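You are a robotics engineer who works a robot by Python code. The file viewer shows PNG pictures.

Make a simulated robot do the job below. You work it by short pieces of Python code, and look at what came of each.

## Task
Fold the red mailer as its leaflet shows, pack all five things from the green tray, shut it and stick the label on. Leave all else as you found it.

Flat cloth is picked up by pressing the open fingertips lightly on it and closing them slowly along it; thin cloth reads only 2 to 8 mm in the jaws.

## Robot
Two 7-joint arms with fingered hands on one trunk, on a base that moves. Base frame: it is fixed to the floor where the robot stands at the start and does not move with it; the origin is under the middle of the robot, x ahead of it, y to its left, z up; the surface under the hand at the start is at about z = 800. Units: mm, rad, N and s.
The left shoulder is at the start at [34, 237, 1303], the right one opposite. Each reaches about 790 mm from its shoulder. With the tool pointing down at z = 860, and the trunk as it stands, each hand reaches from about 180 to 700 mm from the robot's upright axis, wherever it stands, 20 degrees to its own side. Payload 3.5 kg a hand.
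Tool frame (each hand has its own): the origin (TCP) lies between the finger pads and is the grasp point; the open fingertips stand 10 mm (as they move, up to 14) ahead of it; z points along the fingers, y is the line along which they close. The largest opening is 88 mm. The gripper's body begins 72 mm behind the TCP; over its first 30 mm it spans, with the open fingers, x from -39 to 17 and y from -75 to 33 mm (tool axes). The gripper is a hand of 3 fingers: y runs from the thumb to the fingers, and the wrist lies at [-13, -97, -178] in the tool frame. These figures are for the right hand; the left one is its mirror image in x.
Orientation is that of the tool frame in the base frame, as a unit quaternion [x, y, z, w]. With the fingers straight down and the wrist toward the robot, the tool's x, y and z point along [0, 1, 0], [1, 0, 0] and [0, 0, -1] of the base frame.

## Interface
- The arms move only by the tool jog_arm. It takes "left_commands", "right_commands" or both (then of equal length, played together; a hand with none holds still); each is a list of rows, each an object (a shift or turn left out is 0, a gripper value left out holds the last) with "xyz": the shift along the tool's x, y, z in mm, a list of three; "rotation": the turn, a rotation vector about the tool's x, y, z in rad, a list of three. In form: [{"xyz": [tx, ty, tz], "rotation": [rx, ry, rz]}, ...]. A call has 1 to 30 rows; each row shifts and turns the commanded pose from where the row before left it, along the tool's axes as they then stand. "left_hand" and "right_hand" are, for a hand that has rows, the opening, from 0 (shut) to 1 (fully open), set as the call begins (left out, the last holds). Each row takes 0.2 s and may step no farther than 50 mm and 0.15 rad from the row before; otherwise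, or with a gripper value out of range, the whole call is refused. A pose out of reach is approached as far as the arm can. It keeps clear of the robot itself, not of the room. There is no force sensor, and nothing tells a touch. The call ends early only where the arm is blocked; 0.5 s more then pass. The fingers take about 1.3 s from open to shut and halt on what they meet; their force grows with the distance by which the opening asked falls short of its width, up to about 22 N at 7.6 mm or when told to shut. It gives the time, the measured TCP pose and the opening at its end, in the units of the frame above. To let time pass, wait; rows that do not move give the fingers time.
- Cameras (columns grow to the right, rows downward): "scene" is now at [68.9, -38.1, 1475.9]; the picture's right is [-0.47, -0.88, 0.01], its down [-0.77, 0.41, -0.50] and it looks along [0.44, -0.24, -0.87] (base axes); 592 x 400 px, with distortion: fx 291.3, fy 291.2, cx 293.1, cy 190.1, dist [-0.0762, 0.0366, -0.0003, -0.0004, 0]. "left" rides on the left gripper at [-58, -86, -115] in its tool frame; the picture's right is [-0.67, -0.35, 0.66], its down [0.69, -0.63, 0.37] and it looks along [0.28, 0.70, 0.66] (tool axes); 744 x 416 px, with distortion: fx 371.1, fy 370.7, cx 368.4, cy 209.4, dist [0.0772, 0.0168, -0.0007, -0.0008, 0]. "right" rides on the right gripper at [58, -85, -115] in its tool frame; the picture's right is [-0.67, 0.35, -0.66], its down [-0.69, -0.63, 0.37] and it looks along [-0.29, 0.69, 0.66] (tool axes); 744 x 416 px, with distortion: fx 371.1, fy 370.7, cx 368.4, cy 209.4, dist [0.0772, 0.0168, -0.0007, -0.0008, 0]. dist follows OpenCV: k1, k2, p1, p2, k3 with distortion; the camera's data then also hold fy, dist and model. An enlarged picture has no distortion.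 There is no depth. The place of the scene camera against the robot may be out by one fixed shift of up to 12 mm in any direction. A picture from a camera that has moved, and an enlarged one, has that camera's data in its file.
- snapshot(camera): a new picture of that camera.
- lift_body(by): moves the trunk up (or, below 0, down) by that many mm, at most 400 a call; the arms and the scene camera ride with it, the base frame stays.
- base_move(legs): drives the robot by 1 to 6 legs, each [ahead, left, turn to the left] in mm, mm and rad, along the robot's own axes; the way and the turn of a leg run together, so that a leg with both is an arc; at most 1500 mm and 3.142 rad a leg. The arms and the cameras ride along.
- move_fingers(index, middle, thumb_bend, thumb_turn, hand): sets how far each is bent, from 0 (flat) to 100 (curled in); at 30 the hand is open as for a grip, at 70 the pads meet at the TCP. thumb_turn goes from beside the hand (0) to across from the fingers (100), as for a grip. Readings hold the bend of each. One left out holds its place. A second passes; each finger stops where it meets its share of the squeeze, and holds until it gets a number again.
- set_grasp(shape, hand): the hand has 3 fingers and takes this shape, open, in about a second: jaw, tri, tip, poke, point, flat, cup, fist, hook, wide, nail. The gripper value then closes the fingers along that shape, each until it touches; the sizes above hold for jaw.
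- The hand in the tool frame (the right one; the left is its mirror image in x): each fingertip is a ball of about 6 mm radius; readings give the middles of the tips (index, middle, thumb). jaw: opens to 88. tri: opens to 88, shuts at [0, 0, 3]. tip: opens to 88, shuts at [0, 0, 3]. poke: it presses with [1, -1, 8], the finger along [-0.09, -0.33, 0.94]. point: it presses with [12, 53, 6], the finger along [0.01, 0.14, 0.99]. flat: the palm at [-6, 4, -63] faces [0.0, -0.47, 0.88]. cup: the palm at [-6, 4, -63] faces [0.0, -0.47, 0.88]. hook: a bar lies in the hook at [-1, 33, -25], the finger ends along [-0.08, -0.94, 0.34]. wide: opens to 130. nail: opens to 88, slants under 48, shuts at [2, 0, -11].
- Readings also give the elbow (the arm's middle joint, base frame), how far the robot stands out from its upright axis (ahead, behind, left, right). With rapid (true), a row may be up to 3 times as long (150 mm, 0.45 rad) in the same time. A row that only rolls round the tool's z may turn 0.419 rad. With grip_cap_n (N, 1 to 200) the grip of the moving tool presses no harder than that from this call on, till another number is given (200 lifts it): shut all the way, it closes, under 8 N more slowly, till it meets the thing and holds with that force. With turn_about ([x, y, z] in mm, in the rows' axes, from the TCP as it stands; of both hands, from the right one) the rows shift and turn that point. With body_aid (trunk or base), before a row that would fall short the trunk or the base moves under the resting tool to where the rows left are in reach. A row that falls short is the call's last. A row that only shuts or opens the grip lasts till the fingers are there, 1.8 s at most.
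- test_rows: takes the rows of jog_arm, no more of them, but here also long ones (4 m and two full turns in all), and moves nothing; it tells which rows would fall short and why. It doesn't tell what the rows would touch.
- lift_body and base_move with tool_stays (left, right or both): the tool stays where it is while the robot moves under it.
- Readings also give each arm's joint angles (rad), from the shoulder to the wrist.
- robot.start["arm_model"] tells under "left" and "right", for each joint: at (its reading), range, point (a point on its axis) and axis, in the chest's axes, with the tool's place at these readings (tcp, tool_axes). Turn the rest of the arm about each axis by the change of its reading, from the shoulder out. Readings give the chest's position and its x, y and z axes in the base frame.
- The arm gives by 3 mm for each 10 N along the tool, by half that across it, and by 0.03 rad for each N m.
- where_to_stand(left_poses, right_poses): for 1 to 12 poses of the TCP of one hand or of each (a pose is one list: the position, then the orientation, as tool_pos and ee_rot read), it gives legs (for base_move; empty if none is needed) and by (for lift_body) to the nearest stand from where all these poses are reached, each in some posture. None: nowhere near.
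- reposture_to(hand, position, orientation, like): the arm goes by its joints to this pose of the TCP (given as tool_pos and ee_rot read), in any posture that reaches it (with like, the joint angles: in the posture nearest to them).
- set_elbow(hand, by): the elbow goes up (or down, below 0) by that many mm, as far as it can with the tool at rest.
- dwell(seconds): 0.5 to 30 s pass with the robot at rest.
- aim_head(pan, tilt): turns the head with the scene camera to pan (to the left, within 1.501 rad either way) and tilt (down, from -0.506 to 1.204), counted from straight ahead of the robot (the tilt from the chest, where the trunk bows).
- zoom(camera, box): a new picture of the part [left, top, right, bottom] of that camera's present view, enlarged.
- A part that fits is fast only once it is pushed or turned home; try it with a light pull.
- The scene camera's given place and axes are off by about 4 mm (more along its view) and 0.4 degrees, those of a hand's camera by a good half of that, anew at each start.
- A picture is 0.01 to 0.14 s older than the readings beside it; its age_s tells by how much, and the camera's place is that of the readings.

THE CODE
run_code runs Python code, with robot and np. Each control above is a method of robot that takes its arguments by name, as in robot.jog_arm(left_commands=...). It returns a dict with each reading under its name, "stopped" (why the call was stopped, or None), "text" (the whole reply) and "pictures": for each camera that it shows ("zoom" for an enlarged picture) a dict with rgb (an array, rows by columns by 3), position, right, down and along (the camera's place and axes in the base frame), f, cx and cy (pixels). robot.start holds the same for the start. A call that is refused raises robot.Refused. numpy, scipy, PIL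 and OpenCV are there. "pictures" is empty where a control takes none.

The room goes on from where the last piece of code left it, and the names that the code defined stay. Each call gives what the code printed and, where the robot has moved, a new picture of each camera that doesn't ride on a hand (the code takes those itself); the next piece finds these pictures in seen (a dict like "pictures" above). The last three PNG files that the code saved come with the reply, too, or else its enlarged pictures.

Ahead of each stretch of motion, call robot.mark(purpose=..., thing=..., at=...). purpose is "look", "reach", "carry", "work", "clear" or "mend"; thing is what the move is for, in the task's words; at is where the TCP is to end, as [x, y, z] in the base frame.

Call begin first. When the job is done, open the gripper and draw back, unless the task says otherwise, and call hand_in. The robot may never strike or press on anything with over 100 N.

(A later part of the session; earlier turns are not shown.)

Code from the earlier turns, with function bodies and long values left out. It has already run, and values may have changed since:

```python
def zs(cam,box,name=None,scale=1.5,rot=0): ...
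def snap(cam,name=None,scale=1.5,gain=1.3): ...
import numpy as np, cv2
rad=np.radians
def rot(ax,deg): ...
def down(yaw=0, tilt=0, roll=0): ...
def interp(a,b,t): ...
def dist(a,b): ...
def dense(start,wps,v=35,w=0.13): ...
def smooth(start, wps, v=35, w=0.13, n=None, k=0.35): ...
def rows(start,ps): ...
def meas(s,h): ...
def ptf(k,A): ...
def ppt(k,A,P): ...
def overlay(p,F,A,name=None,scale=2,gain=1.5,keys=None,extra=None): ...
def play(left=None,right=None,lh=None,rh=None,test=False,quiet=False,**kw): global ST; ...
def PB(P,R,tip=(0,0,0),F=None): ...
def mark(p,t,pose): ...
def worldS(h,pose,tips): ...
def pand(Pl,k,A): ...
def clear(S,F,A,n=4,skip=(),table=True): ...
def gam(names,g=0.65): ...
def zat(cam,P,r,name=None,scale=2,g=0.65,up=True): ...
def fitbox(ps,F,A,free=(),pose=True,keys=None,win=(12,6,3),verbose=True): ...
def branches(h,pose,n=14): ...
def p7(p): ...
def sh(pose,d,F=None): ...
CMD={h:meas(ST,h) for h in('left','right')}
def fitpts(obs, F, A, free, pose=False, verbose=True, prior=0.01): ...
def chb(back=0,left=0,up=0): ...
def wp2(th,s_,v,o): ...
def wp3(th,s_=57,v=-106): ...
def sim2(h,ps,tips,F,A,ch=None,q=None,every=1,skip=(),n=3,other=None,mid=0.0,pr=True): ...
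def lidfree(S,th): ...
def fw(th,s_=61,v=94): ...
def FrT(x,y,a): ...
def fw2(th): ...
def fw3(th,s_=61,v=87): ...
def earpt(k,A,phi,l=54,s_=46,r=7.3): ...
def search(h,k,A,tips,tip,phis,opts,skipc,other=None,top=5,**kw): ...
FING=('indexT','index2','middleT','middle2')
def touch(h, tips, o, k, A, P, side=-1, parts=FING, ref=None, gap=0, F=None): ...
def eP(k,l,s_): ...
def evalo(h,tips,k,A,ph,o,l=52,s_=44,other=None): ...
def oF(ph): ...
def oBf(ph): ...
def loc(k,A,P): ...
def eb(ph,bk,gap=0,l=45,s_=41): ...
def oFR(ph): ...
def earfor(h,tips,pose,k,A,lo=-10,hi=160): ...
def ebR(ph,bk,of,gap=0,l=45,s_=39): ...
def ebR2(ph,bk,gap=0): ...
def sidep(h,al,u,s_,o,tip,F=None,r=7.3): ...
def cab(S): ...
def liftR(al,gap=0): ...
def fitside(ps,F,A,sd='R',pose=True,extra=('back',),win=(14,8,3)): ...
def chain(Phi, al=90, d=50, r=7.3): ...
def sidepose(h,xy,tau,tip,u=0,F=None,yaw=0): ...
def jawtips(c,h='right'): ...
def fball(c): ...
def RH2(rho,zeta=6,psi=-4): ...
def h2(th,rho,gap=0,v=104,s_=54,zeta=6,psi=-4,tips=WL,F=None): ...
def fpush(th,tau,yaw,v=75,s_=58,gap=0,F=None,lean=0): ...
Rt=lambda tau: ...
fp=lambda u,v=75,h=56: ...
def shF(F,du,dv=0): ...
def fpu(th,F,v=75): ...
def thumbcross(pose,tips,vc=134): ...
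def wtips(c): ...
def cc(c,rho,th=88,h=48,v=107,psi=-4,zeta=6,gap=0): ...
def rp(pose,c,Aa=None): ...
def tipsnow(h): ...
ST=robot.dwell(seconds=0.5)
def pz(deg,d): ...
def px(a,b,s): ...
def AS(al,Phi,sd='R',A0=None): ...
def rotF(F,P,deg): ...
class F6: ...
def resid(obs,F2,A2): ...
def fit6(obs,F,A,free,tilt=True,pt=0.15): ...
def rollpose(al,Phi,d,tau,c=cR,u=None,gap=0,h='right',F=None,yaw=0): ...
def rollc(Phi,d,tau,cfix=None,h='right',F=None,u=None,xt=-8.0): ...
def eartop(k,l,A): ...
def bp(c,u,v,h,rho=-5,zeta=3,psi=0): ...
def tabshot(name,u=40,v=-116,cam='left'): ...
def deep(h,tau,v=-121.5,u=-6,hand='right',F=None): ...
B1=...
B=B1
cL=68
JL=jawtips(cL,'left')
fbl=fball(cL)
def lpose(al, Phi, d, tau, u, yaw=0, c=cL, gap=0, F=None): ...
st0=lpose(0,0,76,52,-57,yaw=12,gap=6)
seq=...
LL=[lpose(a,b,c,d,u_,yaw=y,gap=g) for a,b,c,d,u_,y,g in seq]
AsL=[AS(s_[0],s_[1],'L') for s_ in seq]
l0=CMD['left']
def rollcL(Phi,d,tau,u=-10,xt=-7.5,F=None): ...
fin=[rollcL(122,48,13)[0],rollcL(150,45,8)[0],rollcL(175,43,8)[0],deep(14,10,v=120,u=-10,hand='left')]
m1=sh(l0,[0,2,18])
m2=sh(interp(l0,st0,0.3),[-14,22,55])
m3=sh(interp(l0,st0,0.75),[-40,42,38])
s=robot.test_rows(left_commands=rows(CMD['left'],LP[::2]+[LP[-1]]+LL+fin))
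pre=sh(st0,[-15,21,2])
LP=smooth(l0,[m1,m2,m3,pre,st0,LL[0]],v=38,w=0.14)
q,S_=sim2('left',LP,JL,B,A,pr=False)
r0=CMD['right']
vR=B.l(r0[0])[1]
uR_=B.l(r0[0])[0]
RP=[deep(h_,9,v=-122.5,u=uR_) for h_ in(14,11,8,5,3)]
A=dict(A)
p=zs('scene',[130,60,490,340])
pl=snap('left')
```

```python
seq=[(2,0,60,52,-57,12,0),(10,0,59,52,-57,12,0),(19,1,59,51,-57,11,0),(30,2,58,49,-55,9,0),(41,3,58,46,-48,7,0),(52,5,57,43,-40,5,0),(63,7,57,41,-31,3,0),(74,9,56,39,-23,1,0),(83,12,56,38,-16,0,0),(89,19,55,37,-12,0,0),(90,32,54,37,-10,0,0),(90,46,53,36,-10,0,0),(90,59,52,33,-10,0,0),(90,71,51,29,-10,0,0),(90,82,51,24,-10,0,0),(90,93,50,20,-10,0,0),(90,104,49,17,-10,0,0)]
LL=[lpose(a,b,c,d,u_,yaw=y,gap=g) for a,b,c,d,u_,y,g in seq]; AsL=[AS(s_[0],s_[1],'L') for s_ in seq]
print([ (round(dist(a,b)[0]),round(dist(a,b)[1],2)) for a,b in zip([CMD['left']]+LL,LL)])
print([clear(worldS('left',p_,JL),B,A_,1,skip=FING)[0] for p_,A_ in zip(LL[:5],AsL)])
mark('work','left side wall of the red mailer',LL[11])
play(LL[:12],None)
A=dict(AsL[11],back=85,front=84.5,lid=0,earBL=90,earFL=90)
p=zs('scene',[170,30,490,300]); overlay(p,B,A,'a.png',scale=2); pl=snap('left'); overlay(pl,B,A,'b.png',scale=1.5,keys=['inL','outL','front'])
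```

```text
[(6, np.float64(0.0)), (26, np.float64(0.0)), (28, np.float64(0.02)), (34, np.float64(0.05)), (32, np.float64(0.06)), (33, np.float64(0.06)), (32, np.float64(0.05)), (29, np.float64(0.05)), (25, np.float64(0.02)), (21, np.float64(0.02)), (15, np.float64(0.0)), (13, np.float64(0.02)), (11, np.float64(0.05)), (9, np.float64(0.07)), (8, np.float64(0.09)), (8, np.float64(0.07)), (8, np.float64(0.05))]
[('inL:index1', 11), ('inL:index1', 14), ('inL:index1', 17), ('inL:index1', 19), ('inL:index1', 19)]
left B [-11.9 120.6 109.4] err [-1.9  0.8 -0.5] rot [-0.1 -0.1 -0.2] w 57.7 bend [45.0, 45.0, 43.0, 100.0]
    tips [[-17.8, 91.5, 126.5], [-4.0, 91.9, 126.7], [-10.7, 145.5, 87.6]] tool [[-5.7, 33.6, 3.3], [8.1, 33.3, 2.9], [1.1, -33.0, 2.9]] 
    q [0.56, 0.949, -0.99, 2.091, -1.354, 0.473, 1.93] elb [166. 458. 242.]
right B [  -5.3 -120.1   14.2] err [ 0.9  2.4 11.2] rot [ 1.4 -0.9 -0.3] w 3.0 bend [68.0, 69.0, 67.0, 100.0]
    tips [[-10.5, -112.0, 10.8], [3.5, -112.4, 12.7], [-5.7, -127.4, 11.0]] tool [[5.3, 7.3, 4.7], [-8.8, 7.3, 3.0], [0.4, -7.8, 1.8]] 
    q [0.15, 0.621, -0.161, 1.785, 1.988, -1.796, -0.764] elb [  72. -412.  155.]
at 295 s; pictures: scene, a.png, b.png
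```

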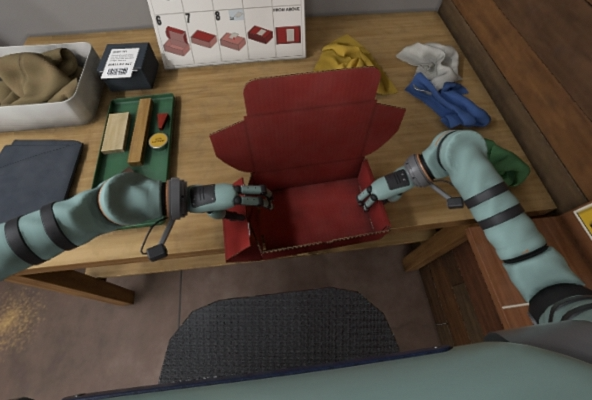

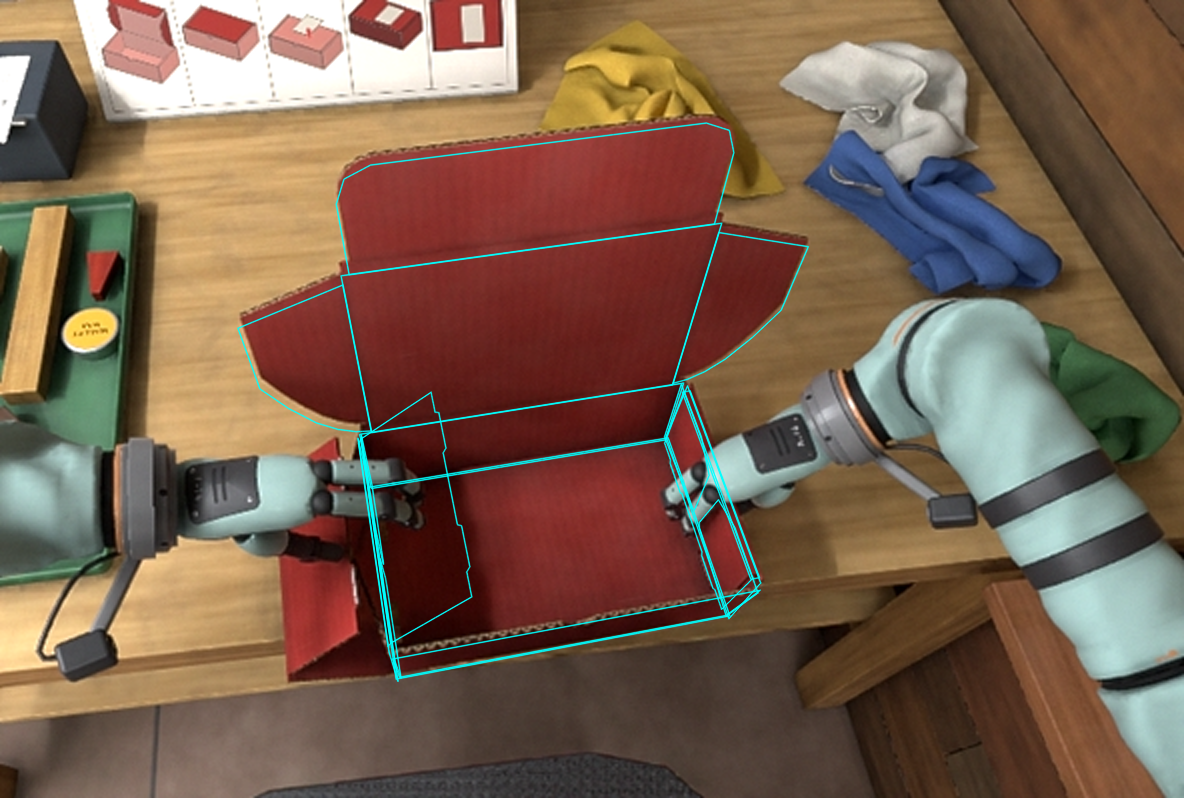

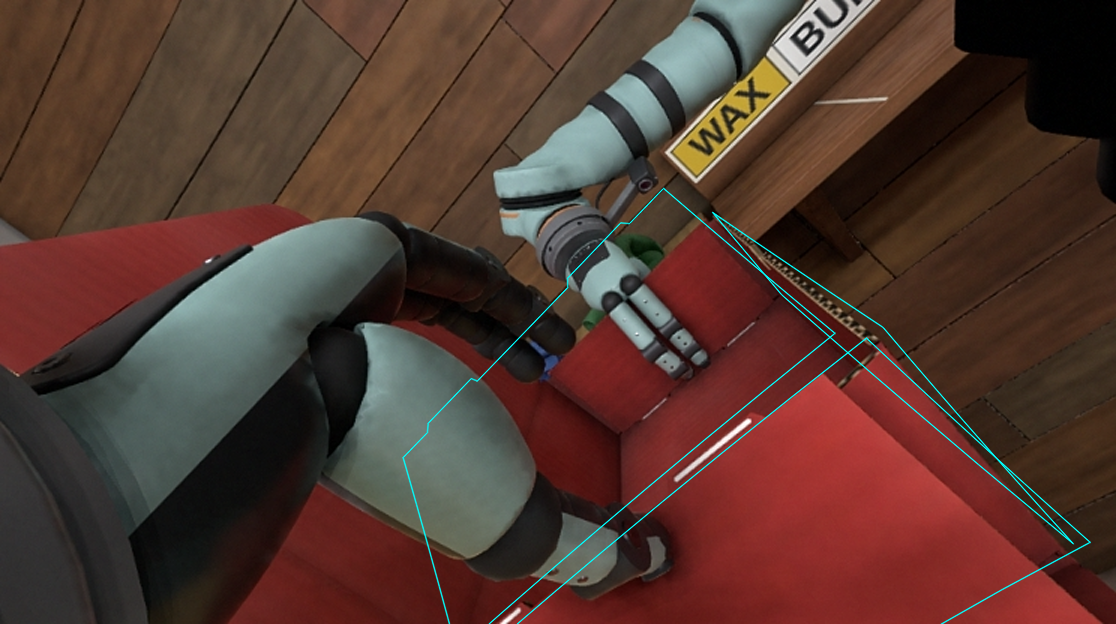

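```python
z=zat('scene',B.w([0,150,40]),110,'c.png'); pr_=snap('right','b.png')
obs=[(p,'outL',[-78.4,197.5],*px(288,681,2)),(p,'inL',[-71.4,275],*px(357,635,2)),(p,'inL',[71.4,275],*px(335,438,2)),(pl,'inL',[-71.4,275,-1],*px(826,377,1.5)),(pl,'inL',[-74.4,203.5,-1],*px(1060,556,1.5)),
(p,'base',[-76.7,123],*px(398,677,2)),(p,'back',[149.9,120.6],*px(360,430,2)),(p,'outR',[-78.4,-197.5],*px(761,585,2)),(p,'outR',[78.4,-197.5],*px(688,382,2))]
Bt,At,B0=fit6(obs,B,dict(A,outL=35,topL=45,inL=45),['outL','PhiL'],tilt=False)
overlay(z,Bt,dict(At,earFL=76,earBL=75),'a.png',scale=2,keys=['outL','inL','topL','earFL','earBL'])
```

```text
res [  6.3  -1.9   7.3  -4.1   5.5  -7.2 -12.4 -16.4  16.   12.8  -2.8  -0.6  -1.    0.2  -0.8  -2.2  -0.1   1.8]
TB [330.6 -93.2] ang 4.0 rx,ry,dh [0. 0. 0.] {'outL': 37.0, 'PhiL': 101.1}
corner heights FL,BL,BR,FR [0.0, 0.0, -0.0, -0.0]
at 295 s; pictures: c.png, b.png, a.png
```

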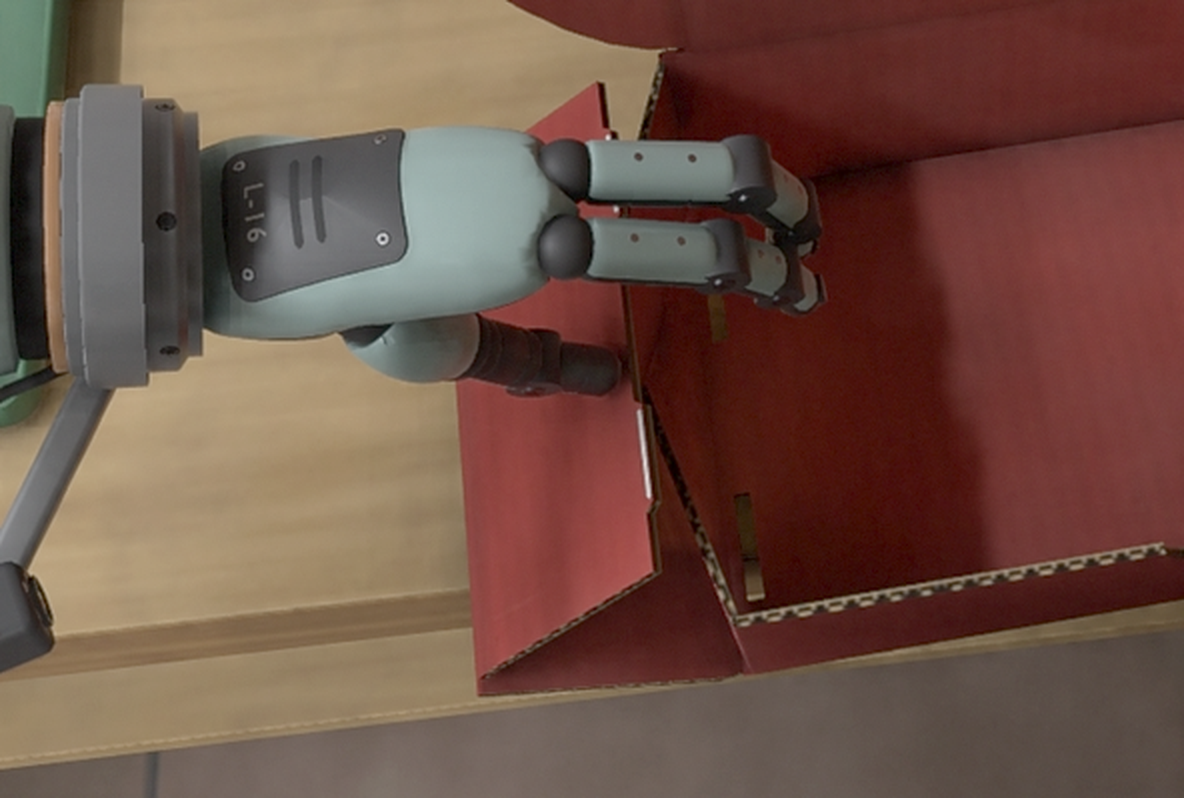

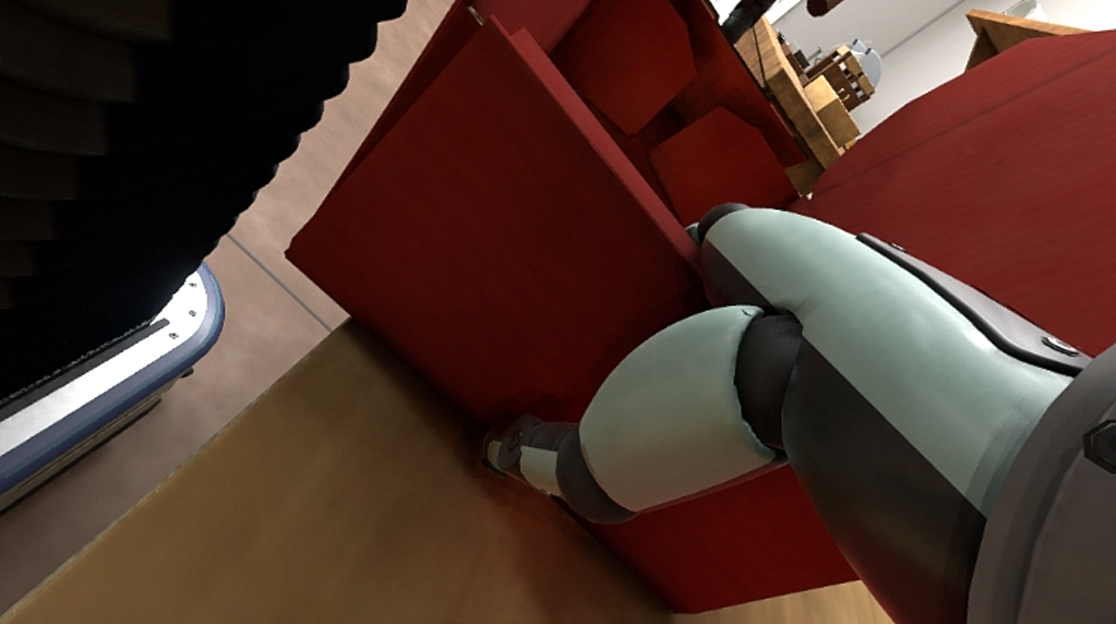

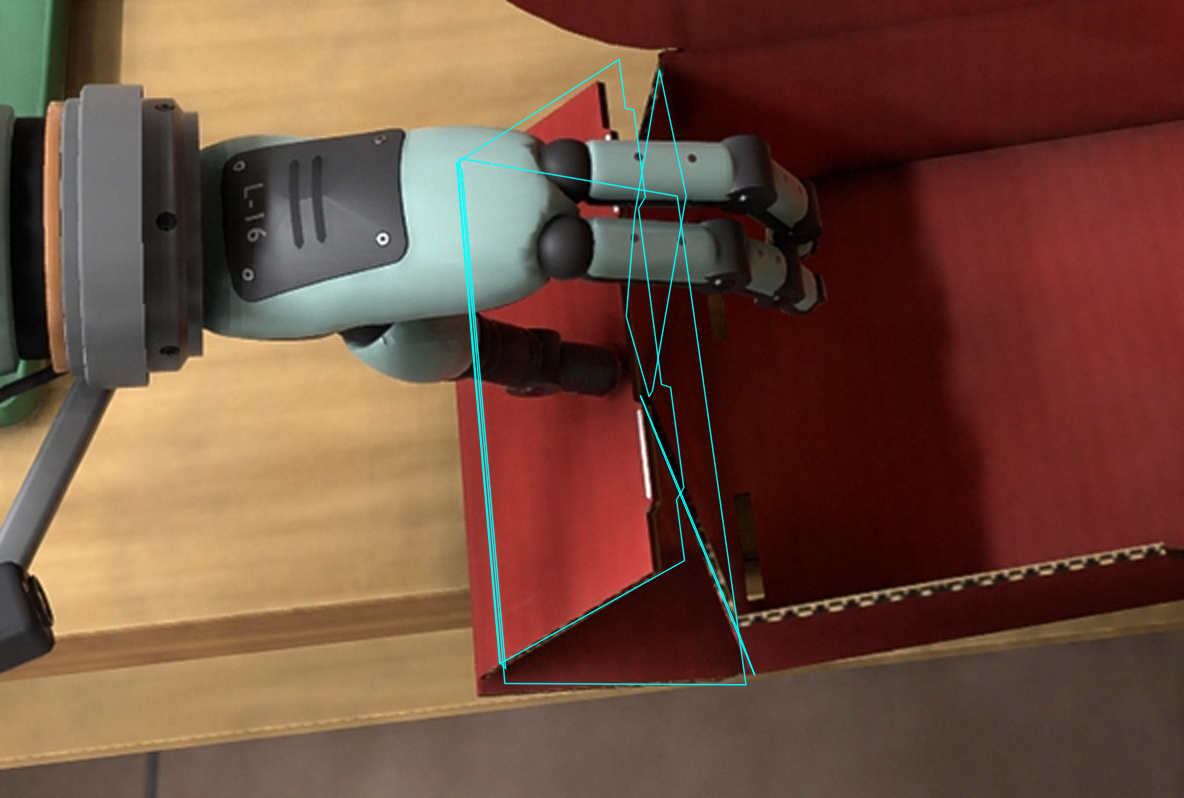

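```python
obs=[(z,'outL',[-78.4,197.5],*px(480,693,2)),(z,'inL',[-71.4,275],*px(657,572,2)),(z,'inL',[71.4,275],*px(601,83,2)),(pl,'inL',[-71.4,275,-1],*px(826,377,1.5)),
(z,'base',[-76.7,123],*px(745,675,2)),(z,'back',[149.9,120.6],*px(663,53,2)),(z,'front',[-149.9,120.6],*px(737,621,2)),(p,'outR',[-78.4,-197.5],*px(761,585,2)),(p,'outR',[78.4,-197.5],*px(688,382,2)),(z,'base',[-55,116.4],*px(755,599,2))]
Bt,At,B0=fit6(obs,B,dict(A,outL=27,topL=49,inL=49),['outL','PhiL','back','front'],tilt=False)
def lposeO(al,Phi,s_,tau,u,yaw=0,c=cL,gap=0,F=None):
    Aa=AS(al,Phi,'L'); a=rad(al); F=F or B
    for g in np.arange(7,60,0.5):
        xy=np.array([-s_*np.cos(a)-g*np.sin(a),s_*np.sin(a)-g*np.cos(a)])
        p_=sidepose('left',xy,tau,fball(c),u=u,F=F,yaw=yaw)
        S=[s for s in worldS('left',p_,jawtips(c,'left')) if s[2] in FING+('index1','middle1')]; Pl=F.l(np.array([s[0] for s in S])); r=np.array([s[1] for s in S])
        ok=True
        for k,lo,hi in(('outL',123,197.5),('inL',203.5,278)):
            Rk,tk=ptf(k,Aa); Q=(Pl-tk)@Rk; e=np.maximum(np.maximum(lo-Q[:,1],Q[:,1]-hi),0)
            dd=np.where(e==0,-Q[:,2],np.hypot(e,Q[:,2]))-1.1-r
            if dd.min()<gap-0.3: ok=False
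        if ok: break
    return p_
for al in(15,27,33,40,55,70,88):
    p_=lposeO(al,55,64,52,-58,yaw=12); print(al,B.l(p_[0]+p_[1]@fbl).round(0),clear(worldS('left',p_,JL),B,AS(al,55,'L'),4))
```

```text
res [ 0.1  0.2 -0.1  1.1 -0.   0.5  0.1 -1.  -0.5 -0.9 -0.9  0.1 -0.9  0.1 -0.4 -2.   1.8  1.7  0.4 -1.5]
TB [331.6 -94.2] ang 3.44 rx,ry,dh [-0.  0. -0.] {'outL': 23.8, 'PhiL': 116.0, 'back': 83.8, 'front': 84.9}
corner heights FL,BL,BR,FR [-0.0, -0.0, 0.0, 0.0]
15 [-58. 190.  -2.] [('topL:index2', 0), ('inL:index2', 0), ('outL:index2', 2), ('topL:middle2', 3)]
27 [-58. 187.  17.] [('topL:index2', 0), ('outL:index2', 0), ('inL:index2', 1), ('topL:middle2', 2)]
33 [-58. 183.  26.] [('topL:index2', 0), ('outL:index2', 0), ('inL:index2', 1), ('outL:middle2', 1)]
40 [-58. 179.  34.] [('outL:index2', 0), ('topL:index2', 0), ('inL:index2', 1), ('topL:middle2', 1)]
55 [-58. 166.  49.] [('outL:index2', 0), ('topL:index2', 0), ('outL:indexT', 1), ('outL:middle2', 2)]
70 [-58. 153.  59.] [('outL:indexT', 0), ('outL:middleT', 2), ('outL:index2', 2), ('topL:index2', 2)]
88 [-58. 133.  65.] [('outL:indexT', 0), ('outL:middleT', 1), ('earFL:indexT', 5), ('outL:index2', 5)]
at 295 s; pictures: none, as the robot has not moved
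```

```python
B=B0; A=dict(At,earBL=74,earFL=76,lid=0); A['topL']=A['inL']=58
cL=60; JL=jawtips(cL,'left'); fbl=fball(cL); uL=-22
def lp2(al,Phi,d,tau,yaw=0,press=0,c=None,u=None):
    c=c or cL; return sidepose('left',chain(Phi,al,d,7.3-press),tau,fball(c),u=uL if u is None else u,yaw=yaw)
def earhit(al,e):
    # roll angle at which the inner wall's underside meets an ear top
    for Phi in np.arange(80,160,0.5):
        Aa=dict(AS(al,Phi,'L'),earBL=e,earFL=e); P=np.array([eartop(k,l,Aa) for k in('earBL','earFL') for l in np.linspace(8,46.7,8)])
        d=pand(P,'inL',Aa)
        if d.min()<0.3: Rk,tk=ptf('inL',Aa); return Phi,round(float(((P[d.argmin()]-tk)@Rk)[1]-203.5))
print([(al,e,earhit(al,e)) for al,e in((20,75),(24,75),(30,82),(36,90),(42,98),(50,108),(50,82),(60,85),(75,88),(88,90))])
m=meas(ST,'left'); print('finger ball now',B.l(m[0]+m[1]@fball(68)).round(0))
Rl=lambda tau,yaw=0:rot([0,0,1],yaw)@rot([1,0,0],-tau)@down(-90)
ent=lp2(16,60,46,50,yaw=6,press=-10)
W=[PB([-14,135,138],Rl(38),fbl),PB([-18,205,128],Rl(42,3),fbl),PB([uL,238,100],Rl(47,5),fbl),ent]
LP=smooth(CMD['left'],W,v=34)
Arx=AS(15,64,'L')
print(len(LP),[clear(worldS('left',p_,JL),B,Arx,2) for p_ in LP[3:]])
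seq=[(19,72,46,52,6,0),(21,86,46,53,6,0),(22,100,46,54,6,0),(23,113,45,55,6,0),(24,124,45,55,5,1),(28,125,45,52,5,3),(33,125,45,48,4,3),(39,125,45,43,3,3),(46,124,45,37,2,2),(53,112,45,33,1,0),(61,100,45,30,0,0),(70,97,45,25,0,0),(79,97,45,19,0,0),(88,99,45,12,0,0)]
L2=[lp2(a,b,c,d,yaw=y,press=pz_) for a,b,c,d,y,pz_ in seq]
for p_,s_ in zip(L2,seq):
    Aa=dict(AS(s_[0],s_[1],'L'),earBL=90,earFL=90); print(s_[:2],B.l(p_[0]+np.array(JL)@p_[1].T).round(0)[1:].tolist(),clear(worldS('left',p_,JL),B,Aa,3,skip=('indexT','middleT')))
sim2('left',LP+L2,JL,B,A,every=4,n=0);
```

```text
[(20, 75, (np.float64(125.5), 74)), (24, 75, (np.float64(123.5), 69)), (30, 82, (np.float64(123.0), 67)), (36, 90, (np.float64(123.0), 66)), (42, 98, (np.float64(122.0), 65)), (50, 108, (np.float64(119.5), 53)), (50, 82, (np.float64(115.5), 43)), (60, 85, (np.float64(113.0), 33)), (75, 88, (np.float64(113.5), 16)), (88, 90, None)]
finger ball now [-16.  90. 124.]
7 [[('inL:indexT', 21), ('inL:middleT', 24)], [('inL:indexT', 10), ('inL:middleT', 12)], [('inL:middleT', 14), ('inL:indexT', 14)], [('inL:indexT', 12), ('inL:middleT', 12)]]
(19, 72) [[-13.0, 205.0, 77.0], [-26.0, 242.0, 31.0]] [('inL:index2', 4), ('inL:middle2', 5), ('table:thumbT', 24)]
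(21, 86) [[-13.0, 190.0, 80.0], [-26.0, 227.0, 34.0]] [('inL:index2', 6), ('inL:middle2', 7), ('inL:thumbT', 22)]
(22, 100) [[-13.0, 177.0, 79.0], [-26.0, 213.0, 31.0]] [('inL:index2', 7), ('inL:middle2', 9), ('inL:thumbT', 10)]
(23, 113) [[-13.0, 167.0, 74.0], [-26.0, 202.0, 26.0]] [('topL:thumbT', 3), ('outL:thumbT', 3), ('inL:thumbT', 6)]
(24, 124) [[-13.0, 158.0, 68.0], [-25.0, 193.0, 20.0]] [('outL:thumb2', 3), ('topL:thumb2', 3), ('outL:thumbT', 4)]
(28, 125) [[-13.0, 152.0, 67.0], [-25.0, 189.0, 21.0]] [('outL:thumb2', 4), ('topL:thumb2', 4), ('inL:index2', 5)]
(33, 125) [[-13.0, 146.0, 70.0], [-25.0, 187.0, 26.0]] [('topL:thumb2', 4), ('outL:thumb2', 4), ('inL:index2', 5)]
(39, 125) [[-13.0, 138.0, 71.0], [-24.0, 183.0, 32.0]] [('outL:thumb2', 4), ('topL:thumb2', 4), ('inL:index2', 5)]
(46, 124) [[-13.0, 130.0, 74.0], [-24.0, 179.0, 40.0]] [('topL:thumb2', 4), ('outL:thumb2', 4), ('outL:thumbT', 6)]
(53, 112) [[-13.0, 124.0, 86.0], [-23.0, 176.0, 55.0]] [('outL:thumbT', 2), ('topL:thumbT', 2), ('topL:thumb2', 5)]
(61, 100) [[-13.0, 117.0, 94.0], [-22.0, 170.0, 66.0]] [('topL:thumbT', 2), ('outL:thumbT', 2), ('inL:thumbT', 6)]
(70, 97) [[-13.0, 103.0, 95.0], [-22.0, 158.0, 71.0]] [('topL:thumbT', 2), ('outL:thumbT', 2), ('inL:thumbT', 6)]
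(79, 97) [[-13.0, 89.0, 90.0], [-22.0, 146.0, 73.0]] [('outL:thumbT', 1), ('topL:thumbT', 2), ('topL:thumb2', 6)]
(88, 99) [[-13.0, 75.0, 82.0], [-22.0, 134.0, 72.0]] [('outL:thumbT', 1), ('topL:thumbT', 3), ('topL:thumb2', 4)]
0 [ 0.52  0.97 -0.93  2.08 -1.28  0.53  1.83] e0/0 elb [155. 466. 242.] wr [309. 227. 201.] [] 
4 [ 0.06  1.04 -0.54  1.94 -0.91  0.93  1.11] e0/0 elb [ 46. 495. 234.] wr [279. 353. 146.] [] 
8 [ 0.06  0.83 -0.59  1.81 -0.91  0.97  0.95] e0/0 elb [ 43. 456. 186.] wr [274. 315.  90.] [] 
12 [ 0.13  0.76 -0.67  1.78 -0.96  0.89  1.01] e0/0 elb [ 59. 437. 171.] wr [280. 277.  81.] [] 
16 [ 0.51  0.99 -1.02  2.04 -1.27  0.49  1.77] e0/0 elb [150. 470. 243.] wr [299. 235. 171.] [] 
20 [ 0.99  0.88 -1.35  2.12 -2.19  0.64  2.89] e0/0 elb [254. 418. 296.] wr [308. 142. 236.] []
at 295 s; pictures: none, as the robot has not moved
```

```python
mark('mend','left side wall of the red mailer',L2[6])
play(LP+L2[:7],None,lh=(cL-13)/131)
A=AS(33,125,'L')
z=zat('scene',B.w([0,150,40]),110); pl=snap('left'); overlay(z,B,A,'a.png',scale=2,keys=['outL','inL']); overlay(pl,B,A,'c.png',scale=1.5,keys=['outL','inL','front']); z2=zs('right',[340,0,580,170],'b.png',scale=1.5); gam('b')
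```

```text
left B [-26.5 173.1  51.2] err [-2.8  3.7 -0. ] rot [ 0.1 -0.2 -0.3] w 52.9 bend [49.0, 49.0, 44.0, 100.0]
    tips [[-30.1, 150.4, 69.8], [-16.3, 152.5, 70.7], [-28.2, 194.6, 22.3]] tool [[-5.0, 28.8, 4.2], [8.9, 28.7, 2.7], [-0.4, -35.9, 3.3]] 
    q [0.162, 0.827, -0.712, 1.855, -0.991, 0.808, 1.121] elb [ 68. 447. 187.]
right B [  -6.1 -119.6   14.2] err [ 0.6  2.5 11.2] rot [ 1.4 -0.8 -0.3] w 2.7 bend [68.0, 69.0, 67.0, 100.0]
    tips [[-11.4, -111.6, 10.8], [2.7, -111.8, 12.7], [-5.8, -127.8, 10.2]] tool [[5.3, 7.3, 4.7], [-8.8, 7.3, 3.0], [-0.1, -8.8, 2.4]] 
    q [0.15, 0.621, -0.161, 1.784, 1.99, -1.796, -0.764] elb [  72. -412.  155.]
at 299 s; pictures: scene, a.png, c.png, b.png
```

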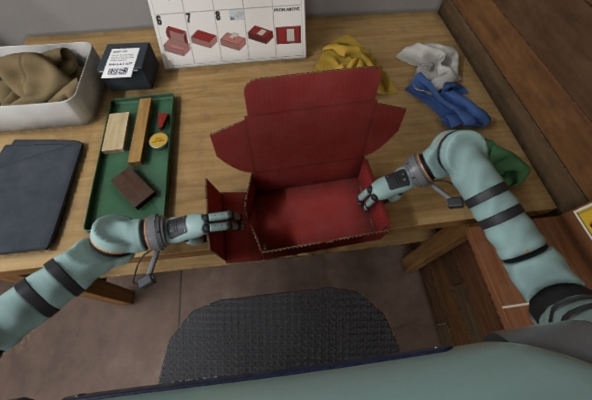

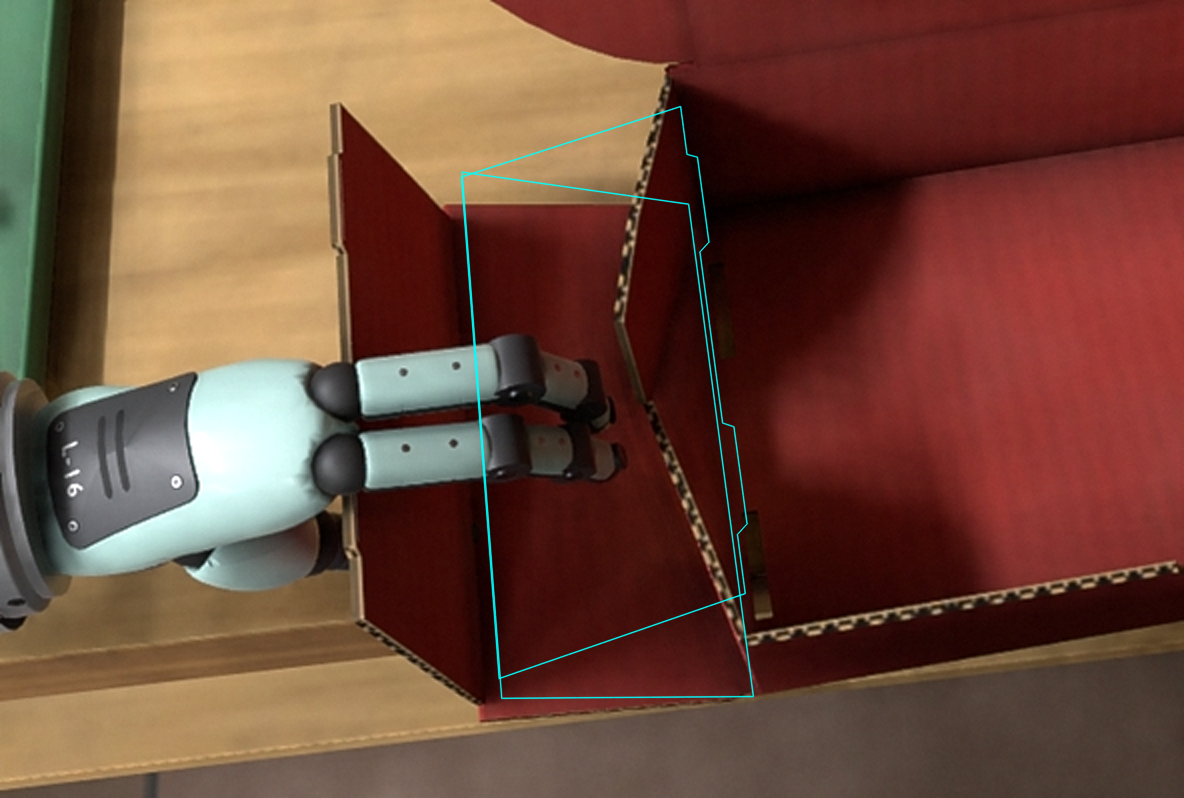

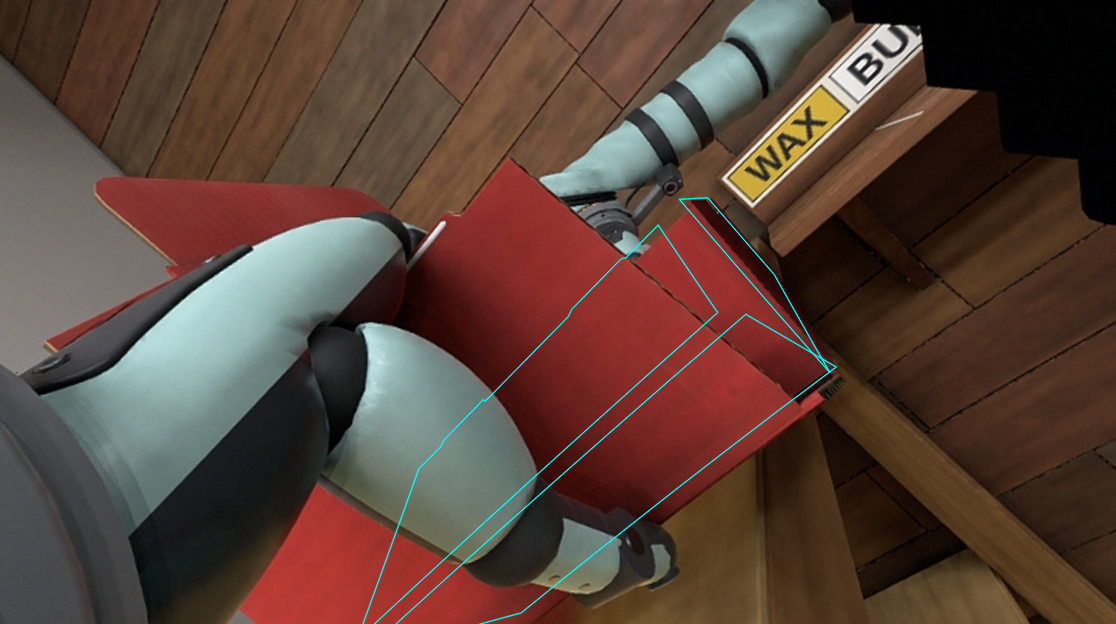

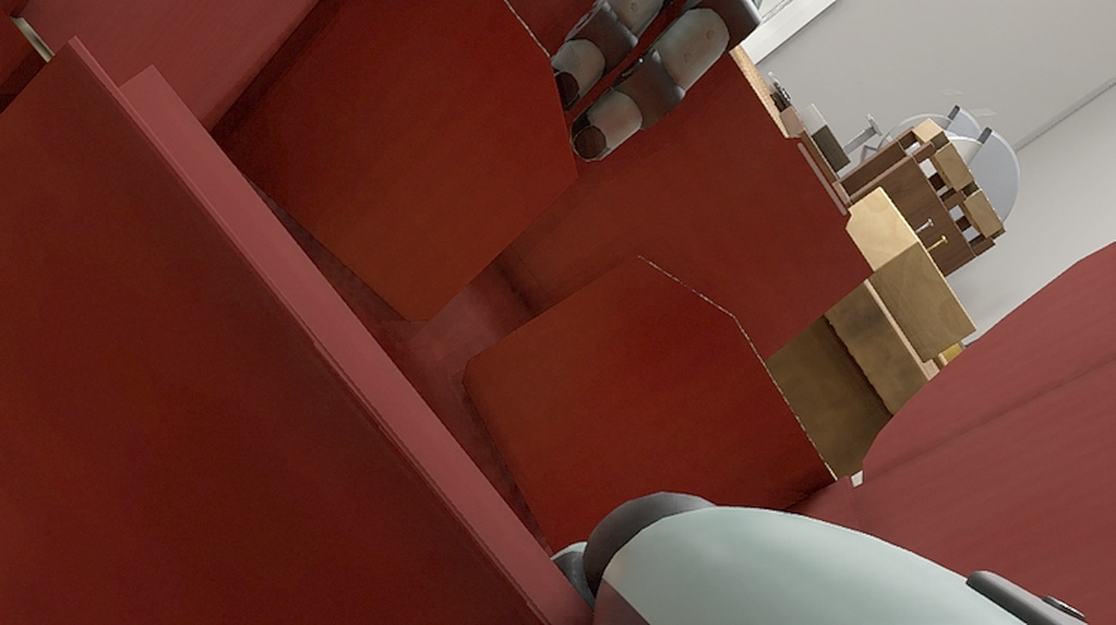

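```python
W=[PB([uL,168,78],Rl(48,4),fbl),PB([uL,205,105],Rl(48,5),fbl),PB([uL,250,112],Rl(48,5),fbl),PB([uL,270,92],Rl(49,6),fbl)]
LP=smooth(CMD['left'],W,v=34)
print([clear(worldS('left',p_,JL),B,AS(12,42,'L'),1) for p_ in LP])
mark('mend','left side wall of the red mailer',LP[-1])
play(LP,None)
z=zat('scene',B.w([0,160,40]),110,'a.png'); pl=snap('left','c.png')
```

```text
[[('inL:thumb1', -13)], [('inL:thumbT', -4)], [('inL:thumbT', 7)], [('inL:indexT', 23)], [('inL:indexT', 18)], [('inL:indexT', 20)]]
left B [-24.9 295.2  74.5] err [-0.3  0.9  0.1] rot [-0.2  0.1 -0.1] w 45.3 bend [49.0, 49.0, 49.0, 100.0]
    tips [[-28.0, 274.0, 94.5], [-13.6, 274.5, 94.3], [-26.8, 312.1, 50.5]] tool [[-5.3, 28.7, 2.6], [9.1, 29.2, 3.5], [-0.2, -29.3, 2.8]] 
    q [-0.028, 1.028, -0.457, 1.81, -0.85, 1.133, 0.887] elb [ 23. 492. 235.]
right B [  -5.9 -119.7   14.2] err [ 0.7  2.4 11.2] rot [ 1.4 -0.8 -0.3] w 2.7 bend [68.0, 69.0, 67.0, 100.0]
    tips [[-11.3, -111.7, 10.8], [2.8, -111.8, 12.7], [-5.9, -127.2, 10.5]] tool [[5.3, 7.3, 4.7], [-8.8, 7.3, 3.0], [0.1, -8.1, 2.3]] 
    q [0.15, 0.621, -0.161, 1.784, 1.988, -1.796, -0.764] elb [  72. -412.  155.]
at 301 s; pictures: scene, a.png, c.png
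```

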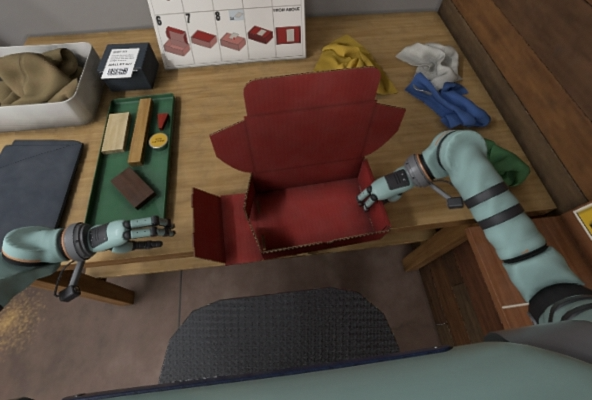

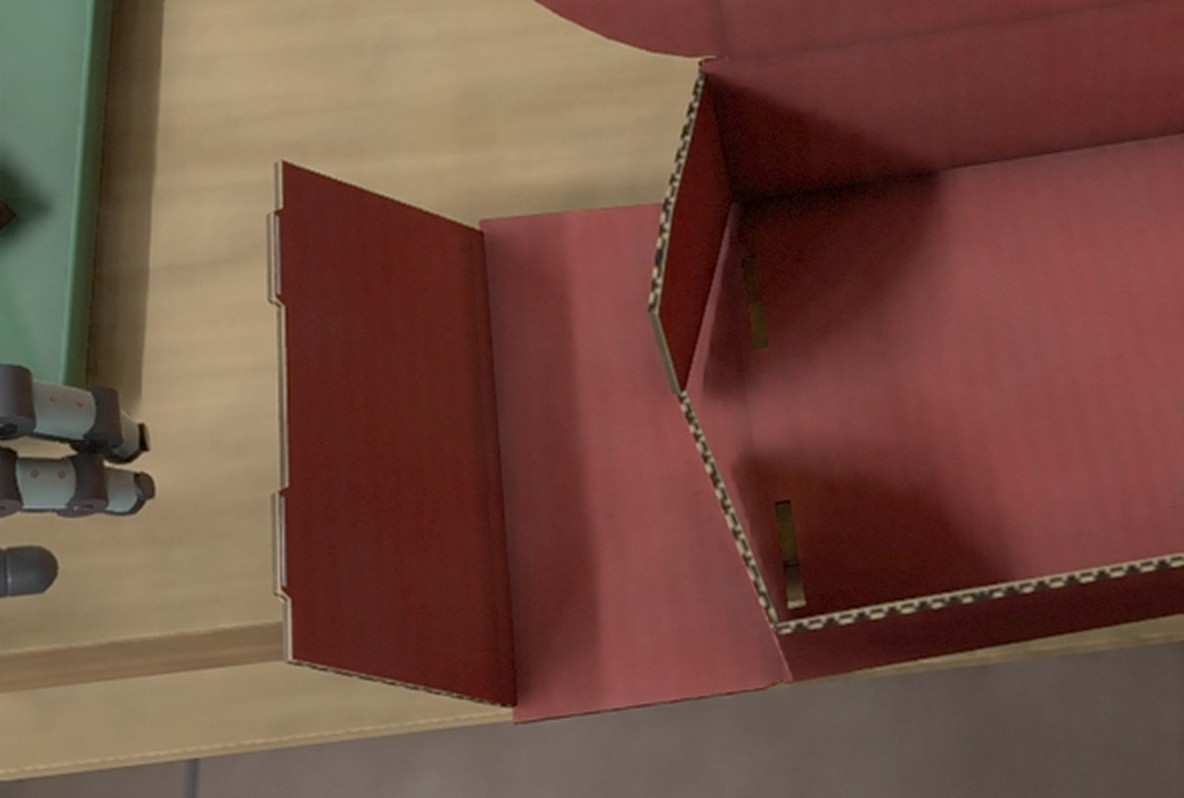

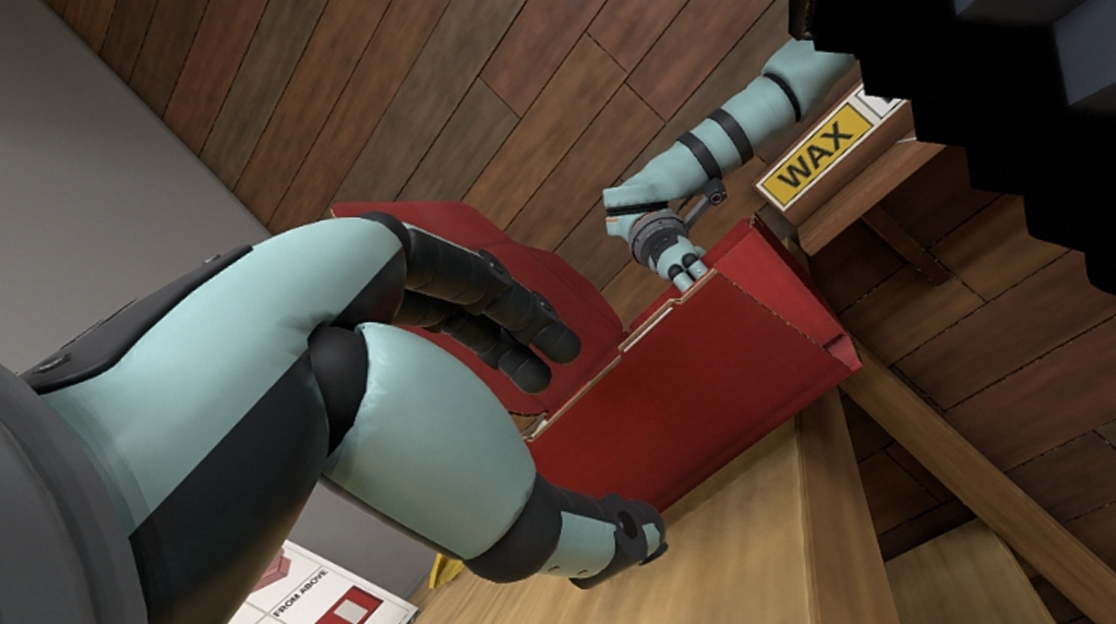

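```python
obs=[(z,'outL',[-78.4,197.5],*px(514,722,2)),(z,'outL',[78.4,197.5],*px(481,220,2)),(z,'inL',[-71.4,275],*px(289,660,2)),(z,'inL',[71.4,275],*px(279,161,2)),(pl,'inL',[-71.4,275,-1],*px(716,270,1.5)),(pl,'outL',[-78.4,197.5,-1],*px(861,368,1.5)),
(z,'base',[-76.7,123],*px(787,681,2)),(z,'back',[149.9,120.6],*px(702,62,2)),(z,'front',[-149.9,120.6],*px(777,629,2)),(z,'base',[-55,116.4],*px(797,608,2)),(z,'base',[25,116.4],*px(760,347,2)),(z,'base',[76.7,120.6],*px(733,205,2)),
(z,'earBL',[132.2,192.7],*px(654,308,2)),(z,'earFL',[-132.2,192.7],*px(684,397,2)),(pl,'front',[-149.9,120.6],*px(752,217,1.5))]
Bt,At,B0=fit6(obs,B,dict(A,outL=10,topL=22,inL=22),['outL','PhiL','back','front','earBL','earFL'],tilt=False)
overlay(z,Bt,At,'a.png',scale=2,keys=['outL','inL','earFL','earBL']); print(ppt('inL',At,[[0,275,0],[0,203.5,0]]))
```

```text
res [-0.1  0.4  0.2  0.3  0.   0.8  0.8  0.1  0.1  0.6  0.3 -1.9 -1.1 -0.2  0.2 -0.1 -0.7  2.  -0.1 -1.7  1.1  0.5 -0.6 -1.  -0.   0.1 -0.  -0.  -0.5  2.2]
TB [330.6 -94.5] ang 3.15 rx,ry,dh [0. 0. 0.] {'outL': 6.3, 'PhiL': 52.2, 'back': 83.8, 'front': 83.5, 'earBL': 72.3, 'earFL': 76.8}
corner heights FL,BL,BR,FR [0.0, 0.0, -0.0, -0.0]
[[  0.    239.398  73.42 ]
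 [  0.    202.113  12.411]]
at 301 s; pictures: a.png
```

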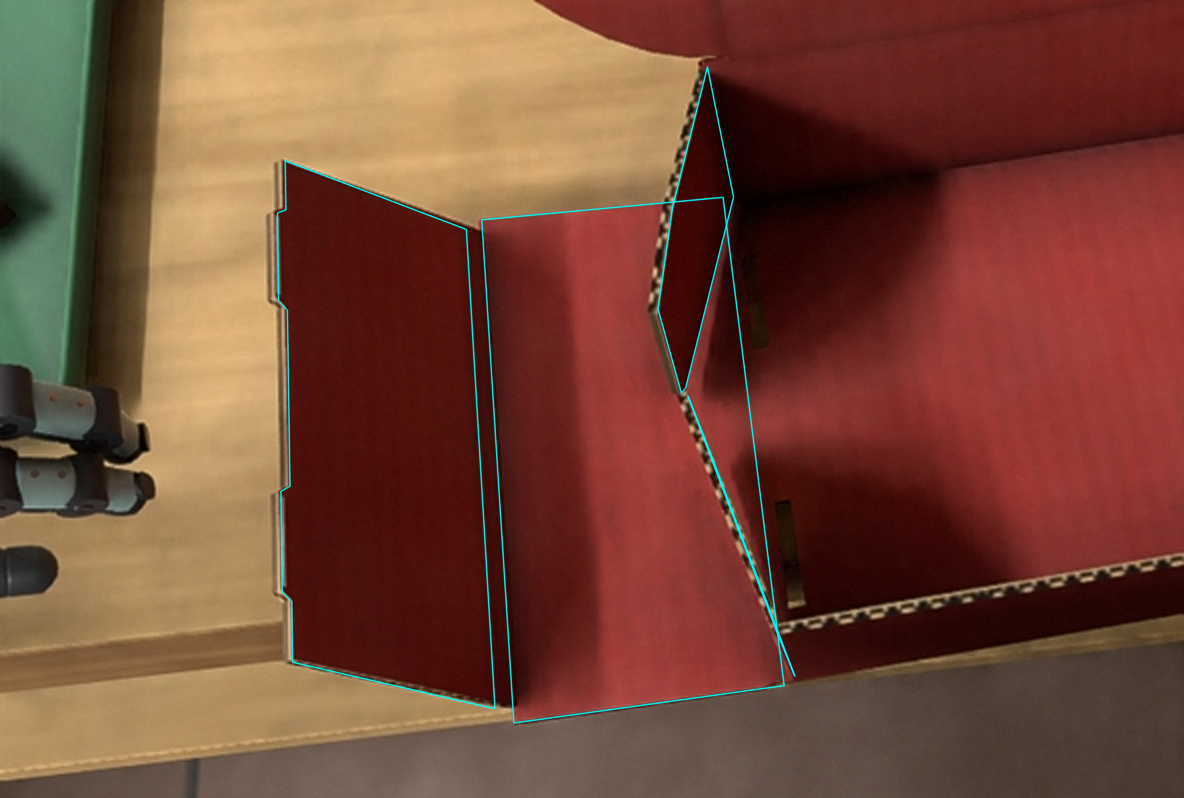

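```python
B=B0; A=dict(At); 
def ASL(al,Phi,A0=None):
    a1=min(Phi-3,100) if Phi<170 else Phi/2
    return dict(A0 or A,outL=al,topL=a1,inL=Phi-a1)
def chain2(al,Phi,d,r=7.3):
    Aa=ASL(al,Phi); P=ppt('inL',Aa,[[0,203.5+d,-r]])[0]; return np.array([123.1-P[1],P[2]-1.1])
def lp3(al,Phi,d,tau,yaw=0,press=0,c=None,u=None):
    c=c or cL; return sidepose('left',chain2(al,Phi,d,7.3-press),tau,fball(c),u=uL if u is None else u,yaw=yaw)
def earhit(al,e):
    for Phi in np.arange(80,160,0.5):
        Aa=dict(ASL(al,Phi),earBL=e,earFL=e); P=np.array([eartop(k,l,Aa) for k in('earBL','earFL') for l in np.linspace(8,46.7,8)])
        d=pand(P,'inL',Aa)
        if d.min()<0.3: Rk,tk=ptf('inL',Aa); return float(Phi),round(float(((P[d.argmin()]-tk)@Rk)[1]-203.5))
print([(al,e,earhit(al,e)) for al,e in((16,74),(20,74),(24,75),(30,82),(36,90),(42,98),(50,108),(50,82),(60,85),(75,88))])
cL=56; JL=jawtips(cL,'left'); fbl=fball(cL); uL=-50
ent=lp3(6,52,44,60,yaw=15,press=-12)
LP=smooth(CMD['left'],[PB([-42,272,62],Rl(55,11),fbl),ent],v=30)
print(len(LP),[clear(worldS('left',p_,JL),B,ASL(6,52),2) for p_ in LP])
seq=[(8,58,44,62,15,0),(11,70,44,64,15,0),(14,83,44,66,15,0),(17,96,44,68,15,0),(20,108,43,68,14,0),(23,117,43,67,13,0),(26,121,43,64,12,2),(31,122,43,60,11,3),(37,122,43,54,9,3),(44,121,43,47,7,3),(51,119,43,41,5,2)]
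L2=[lp3(a,b,c,d,yaw=y,press=pz_) for a,b,c,d,y,pz_ in seq]
for p_,s_ in zip(L2,seq):
    Aa=dict(ASL(s_[0],s_[1]),earBL=90,earFL=90); print(s_[:2],B.l(p_[0]+np.array(JL)@p_[1].T).round(0)[1:].tolist(),clear(worldS('left',p_,JL),B,Aa,4,skip=('indexT','middleT','index2','middle2')))
sim2('left',LP+L2,JL,B,A,every=3,n=0);
```

```text
[(16, 74, (124.5, 75)), (20, 74, (122.5, 70)), (24, 75, (121.0, 67)), (30, 82, (120.5, 65)), (36, 90, (120.0, 63)), (42, 98, (119.0, 63)), (50, 108, (116.0, 51)), (50, 82, (110.0, 41)), (60, 85, (106.0, 31)), (75, 88, (99.5, 14))]
4 [[('inL:indexT', 24), ('inL:middleT', 25)], [('table:thumbT', 15), ('table:thumb2', 20)], [('table:thumbT', 14), ('inL:index2', 16)], [('inL:indexT', 12), ('inL:index2', 12)]]
(8, 58) [[-42.0, 227.0, 55.0], [-57.0, 251.0, 6.0]] [('table:thumbT', 15), ('inL:index1', 18), ('table:thumb2', 19), ('table:wrist', 24)]
(11, 70) [[-42.0, 214.0, 64.0], [-57.0, 237.0, 15.0]] [('table:thumbT', 18), ('table:thumb2', 22), ('table:wrist', 24), ('inL:index1', 27)]
(14, 83) [[-42.0, 199.0, 71.0], [-56.0, 221.0, 20.0]] [('topL:thumbT', 16), ('outL:thumbT', 16), ('inL:thumbT', 17), ('table:thumbT', 20)]
(17, 96) [[-42.0, 184.0, 73.0], [-56.0, 204.0, 22.0]] [('topL:thumbT', 1), ('outL:thumbT', 1), ('inL:thumbT', 5), ('topL:thumb2', 10)]
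(20, 108) [[-42.0, 172.0, 71.0], [-56.0, 192.0, 20.0]] [('outL:thumbT', -2), ('topL:thumb2', 0), ('outL:thumb2', 0), ('topL:thumbT', 1)]
(23, 117) [[-42.0, 162.0, 69.0], [-55.0, 184.0, 19.0]] [('outL:thumb2', 0), ('outL:thumbT', 0), ('topL:thumb2', 0), ('inL:thumb2', 6)]
(26, 121) [[-41.0, 155.0, 67.0], [-56.0, 179.0, 18.0]] [('outL:thumb2', 2), ('topL:thumb2', 2), ('outL:thumbT', 2), ('inL:thumb2', 8)]
(31, 122) [[-41.0, 149.0, 68.0], [-56.0, 176.0, 21.0]] [('outL:thumb2', 3), ('outL:thumbT', 3), ('topL:thumb2', 3), ('inL:thumb2', 9)]
(37, 122) [[-41.0, 141.0, 70.0], [-55.0, 174.0, 26.0]] [('outL:thumb2', 3), ('outL:thumbT', 3), ('topL:thumb2', 3), ('inL:thumb2', 9)]
(44, 121) [[-41.0, 132.0, 73.0], [-55.0, 171.0, 33.0]] [('outL:thumb2', 2), ('outL:thumbT', 3), ('topL:thumb2', 3), ('inL:thumb2', 9)]
(51, 119) [[-41.0, 124.0, 76.0], [-54.0, 167.0, 40.0]] [('outL:thumbT', 2), ('outL:thumb2', 2), ('topL:thumb2', 2), ('inL:thumb2', 8)]
0 [-0.07  0.98 -0.46  1.78 -0.84  1.14  0.82] e0/0 elb [ 11. 487. 220.] wr [254. 395.  97.] [] 
3 [-0.15  0.76 -0.48  1.66 -0.81  1.18  0.59] e0/0 elb [-21. 441. 174.] wr [210. 357.  26.] [] 
6 [-0.14  0.67 -0.5   1.73 -0.8   1.12  0.61] e0/0 elb [-20. 420. 158.] wr [214. 311.  31.] [] 
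9 [-0.09  0.6  -0.57  1.71 -0.83  1.09  0.63] e0/0 elb [ -6. 403. 144.] wr [223. 276.  26.] [] 
12 [ 0.02  0.74 -0.68  1.89 -0.93  0.77  0.98] e0/0 elb [ 26. 434. 165.] wr [239. 262.  77.] [] 
14 [ 0.28  0.92 -0.92  2.04 -1.1   0.47  1.46] e0/0 elb [ 95. 466. 208.] wr [256. 240. 132.] []
at 301 s; pictures: none, as the robot has not moved
```

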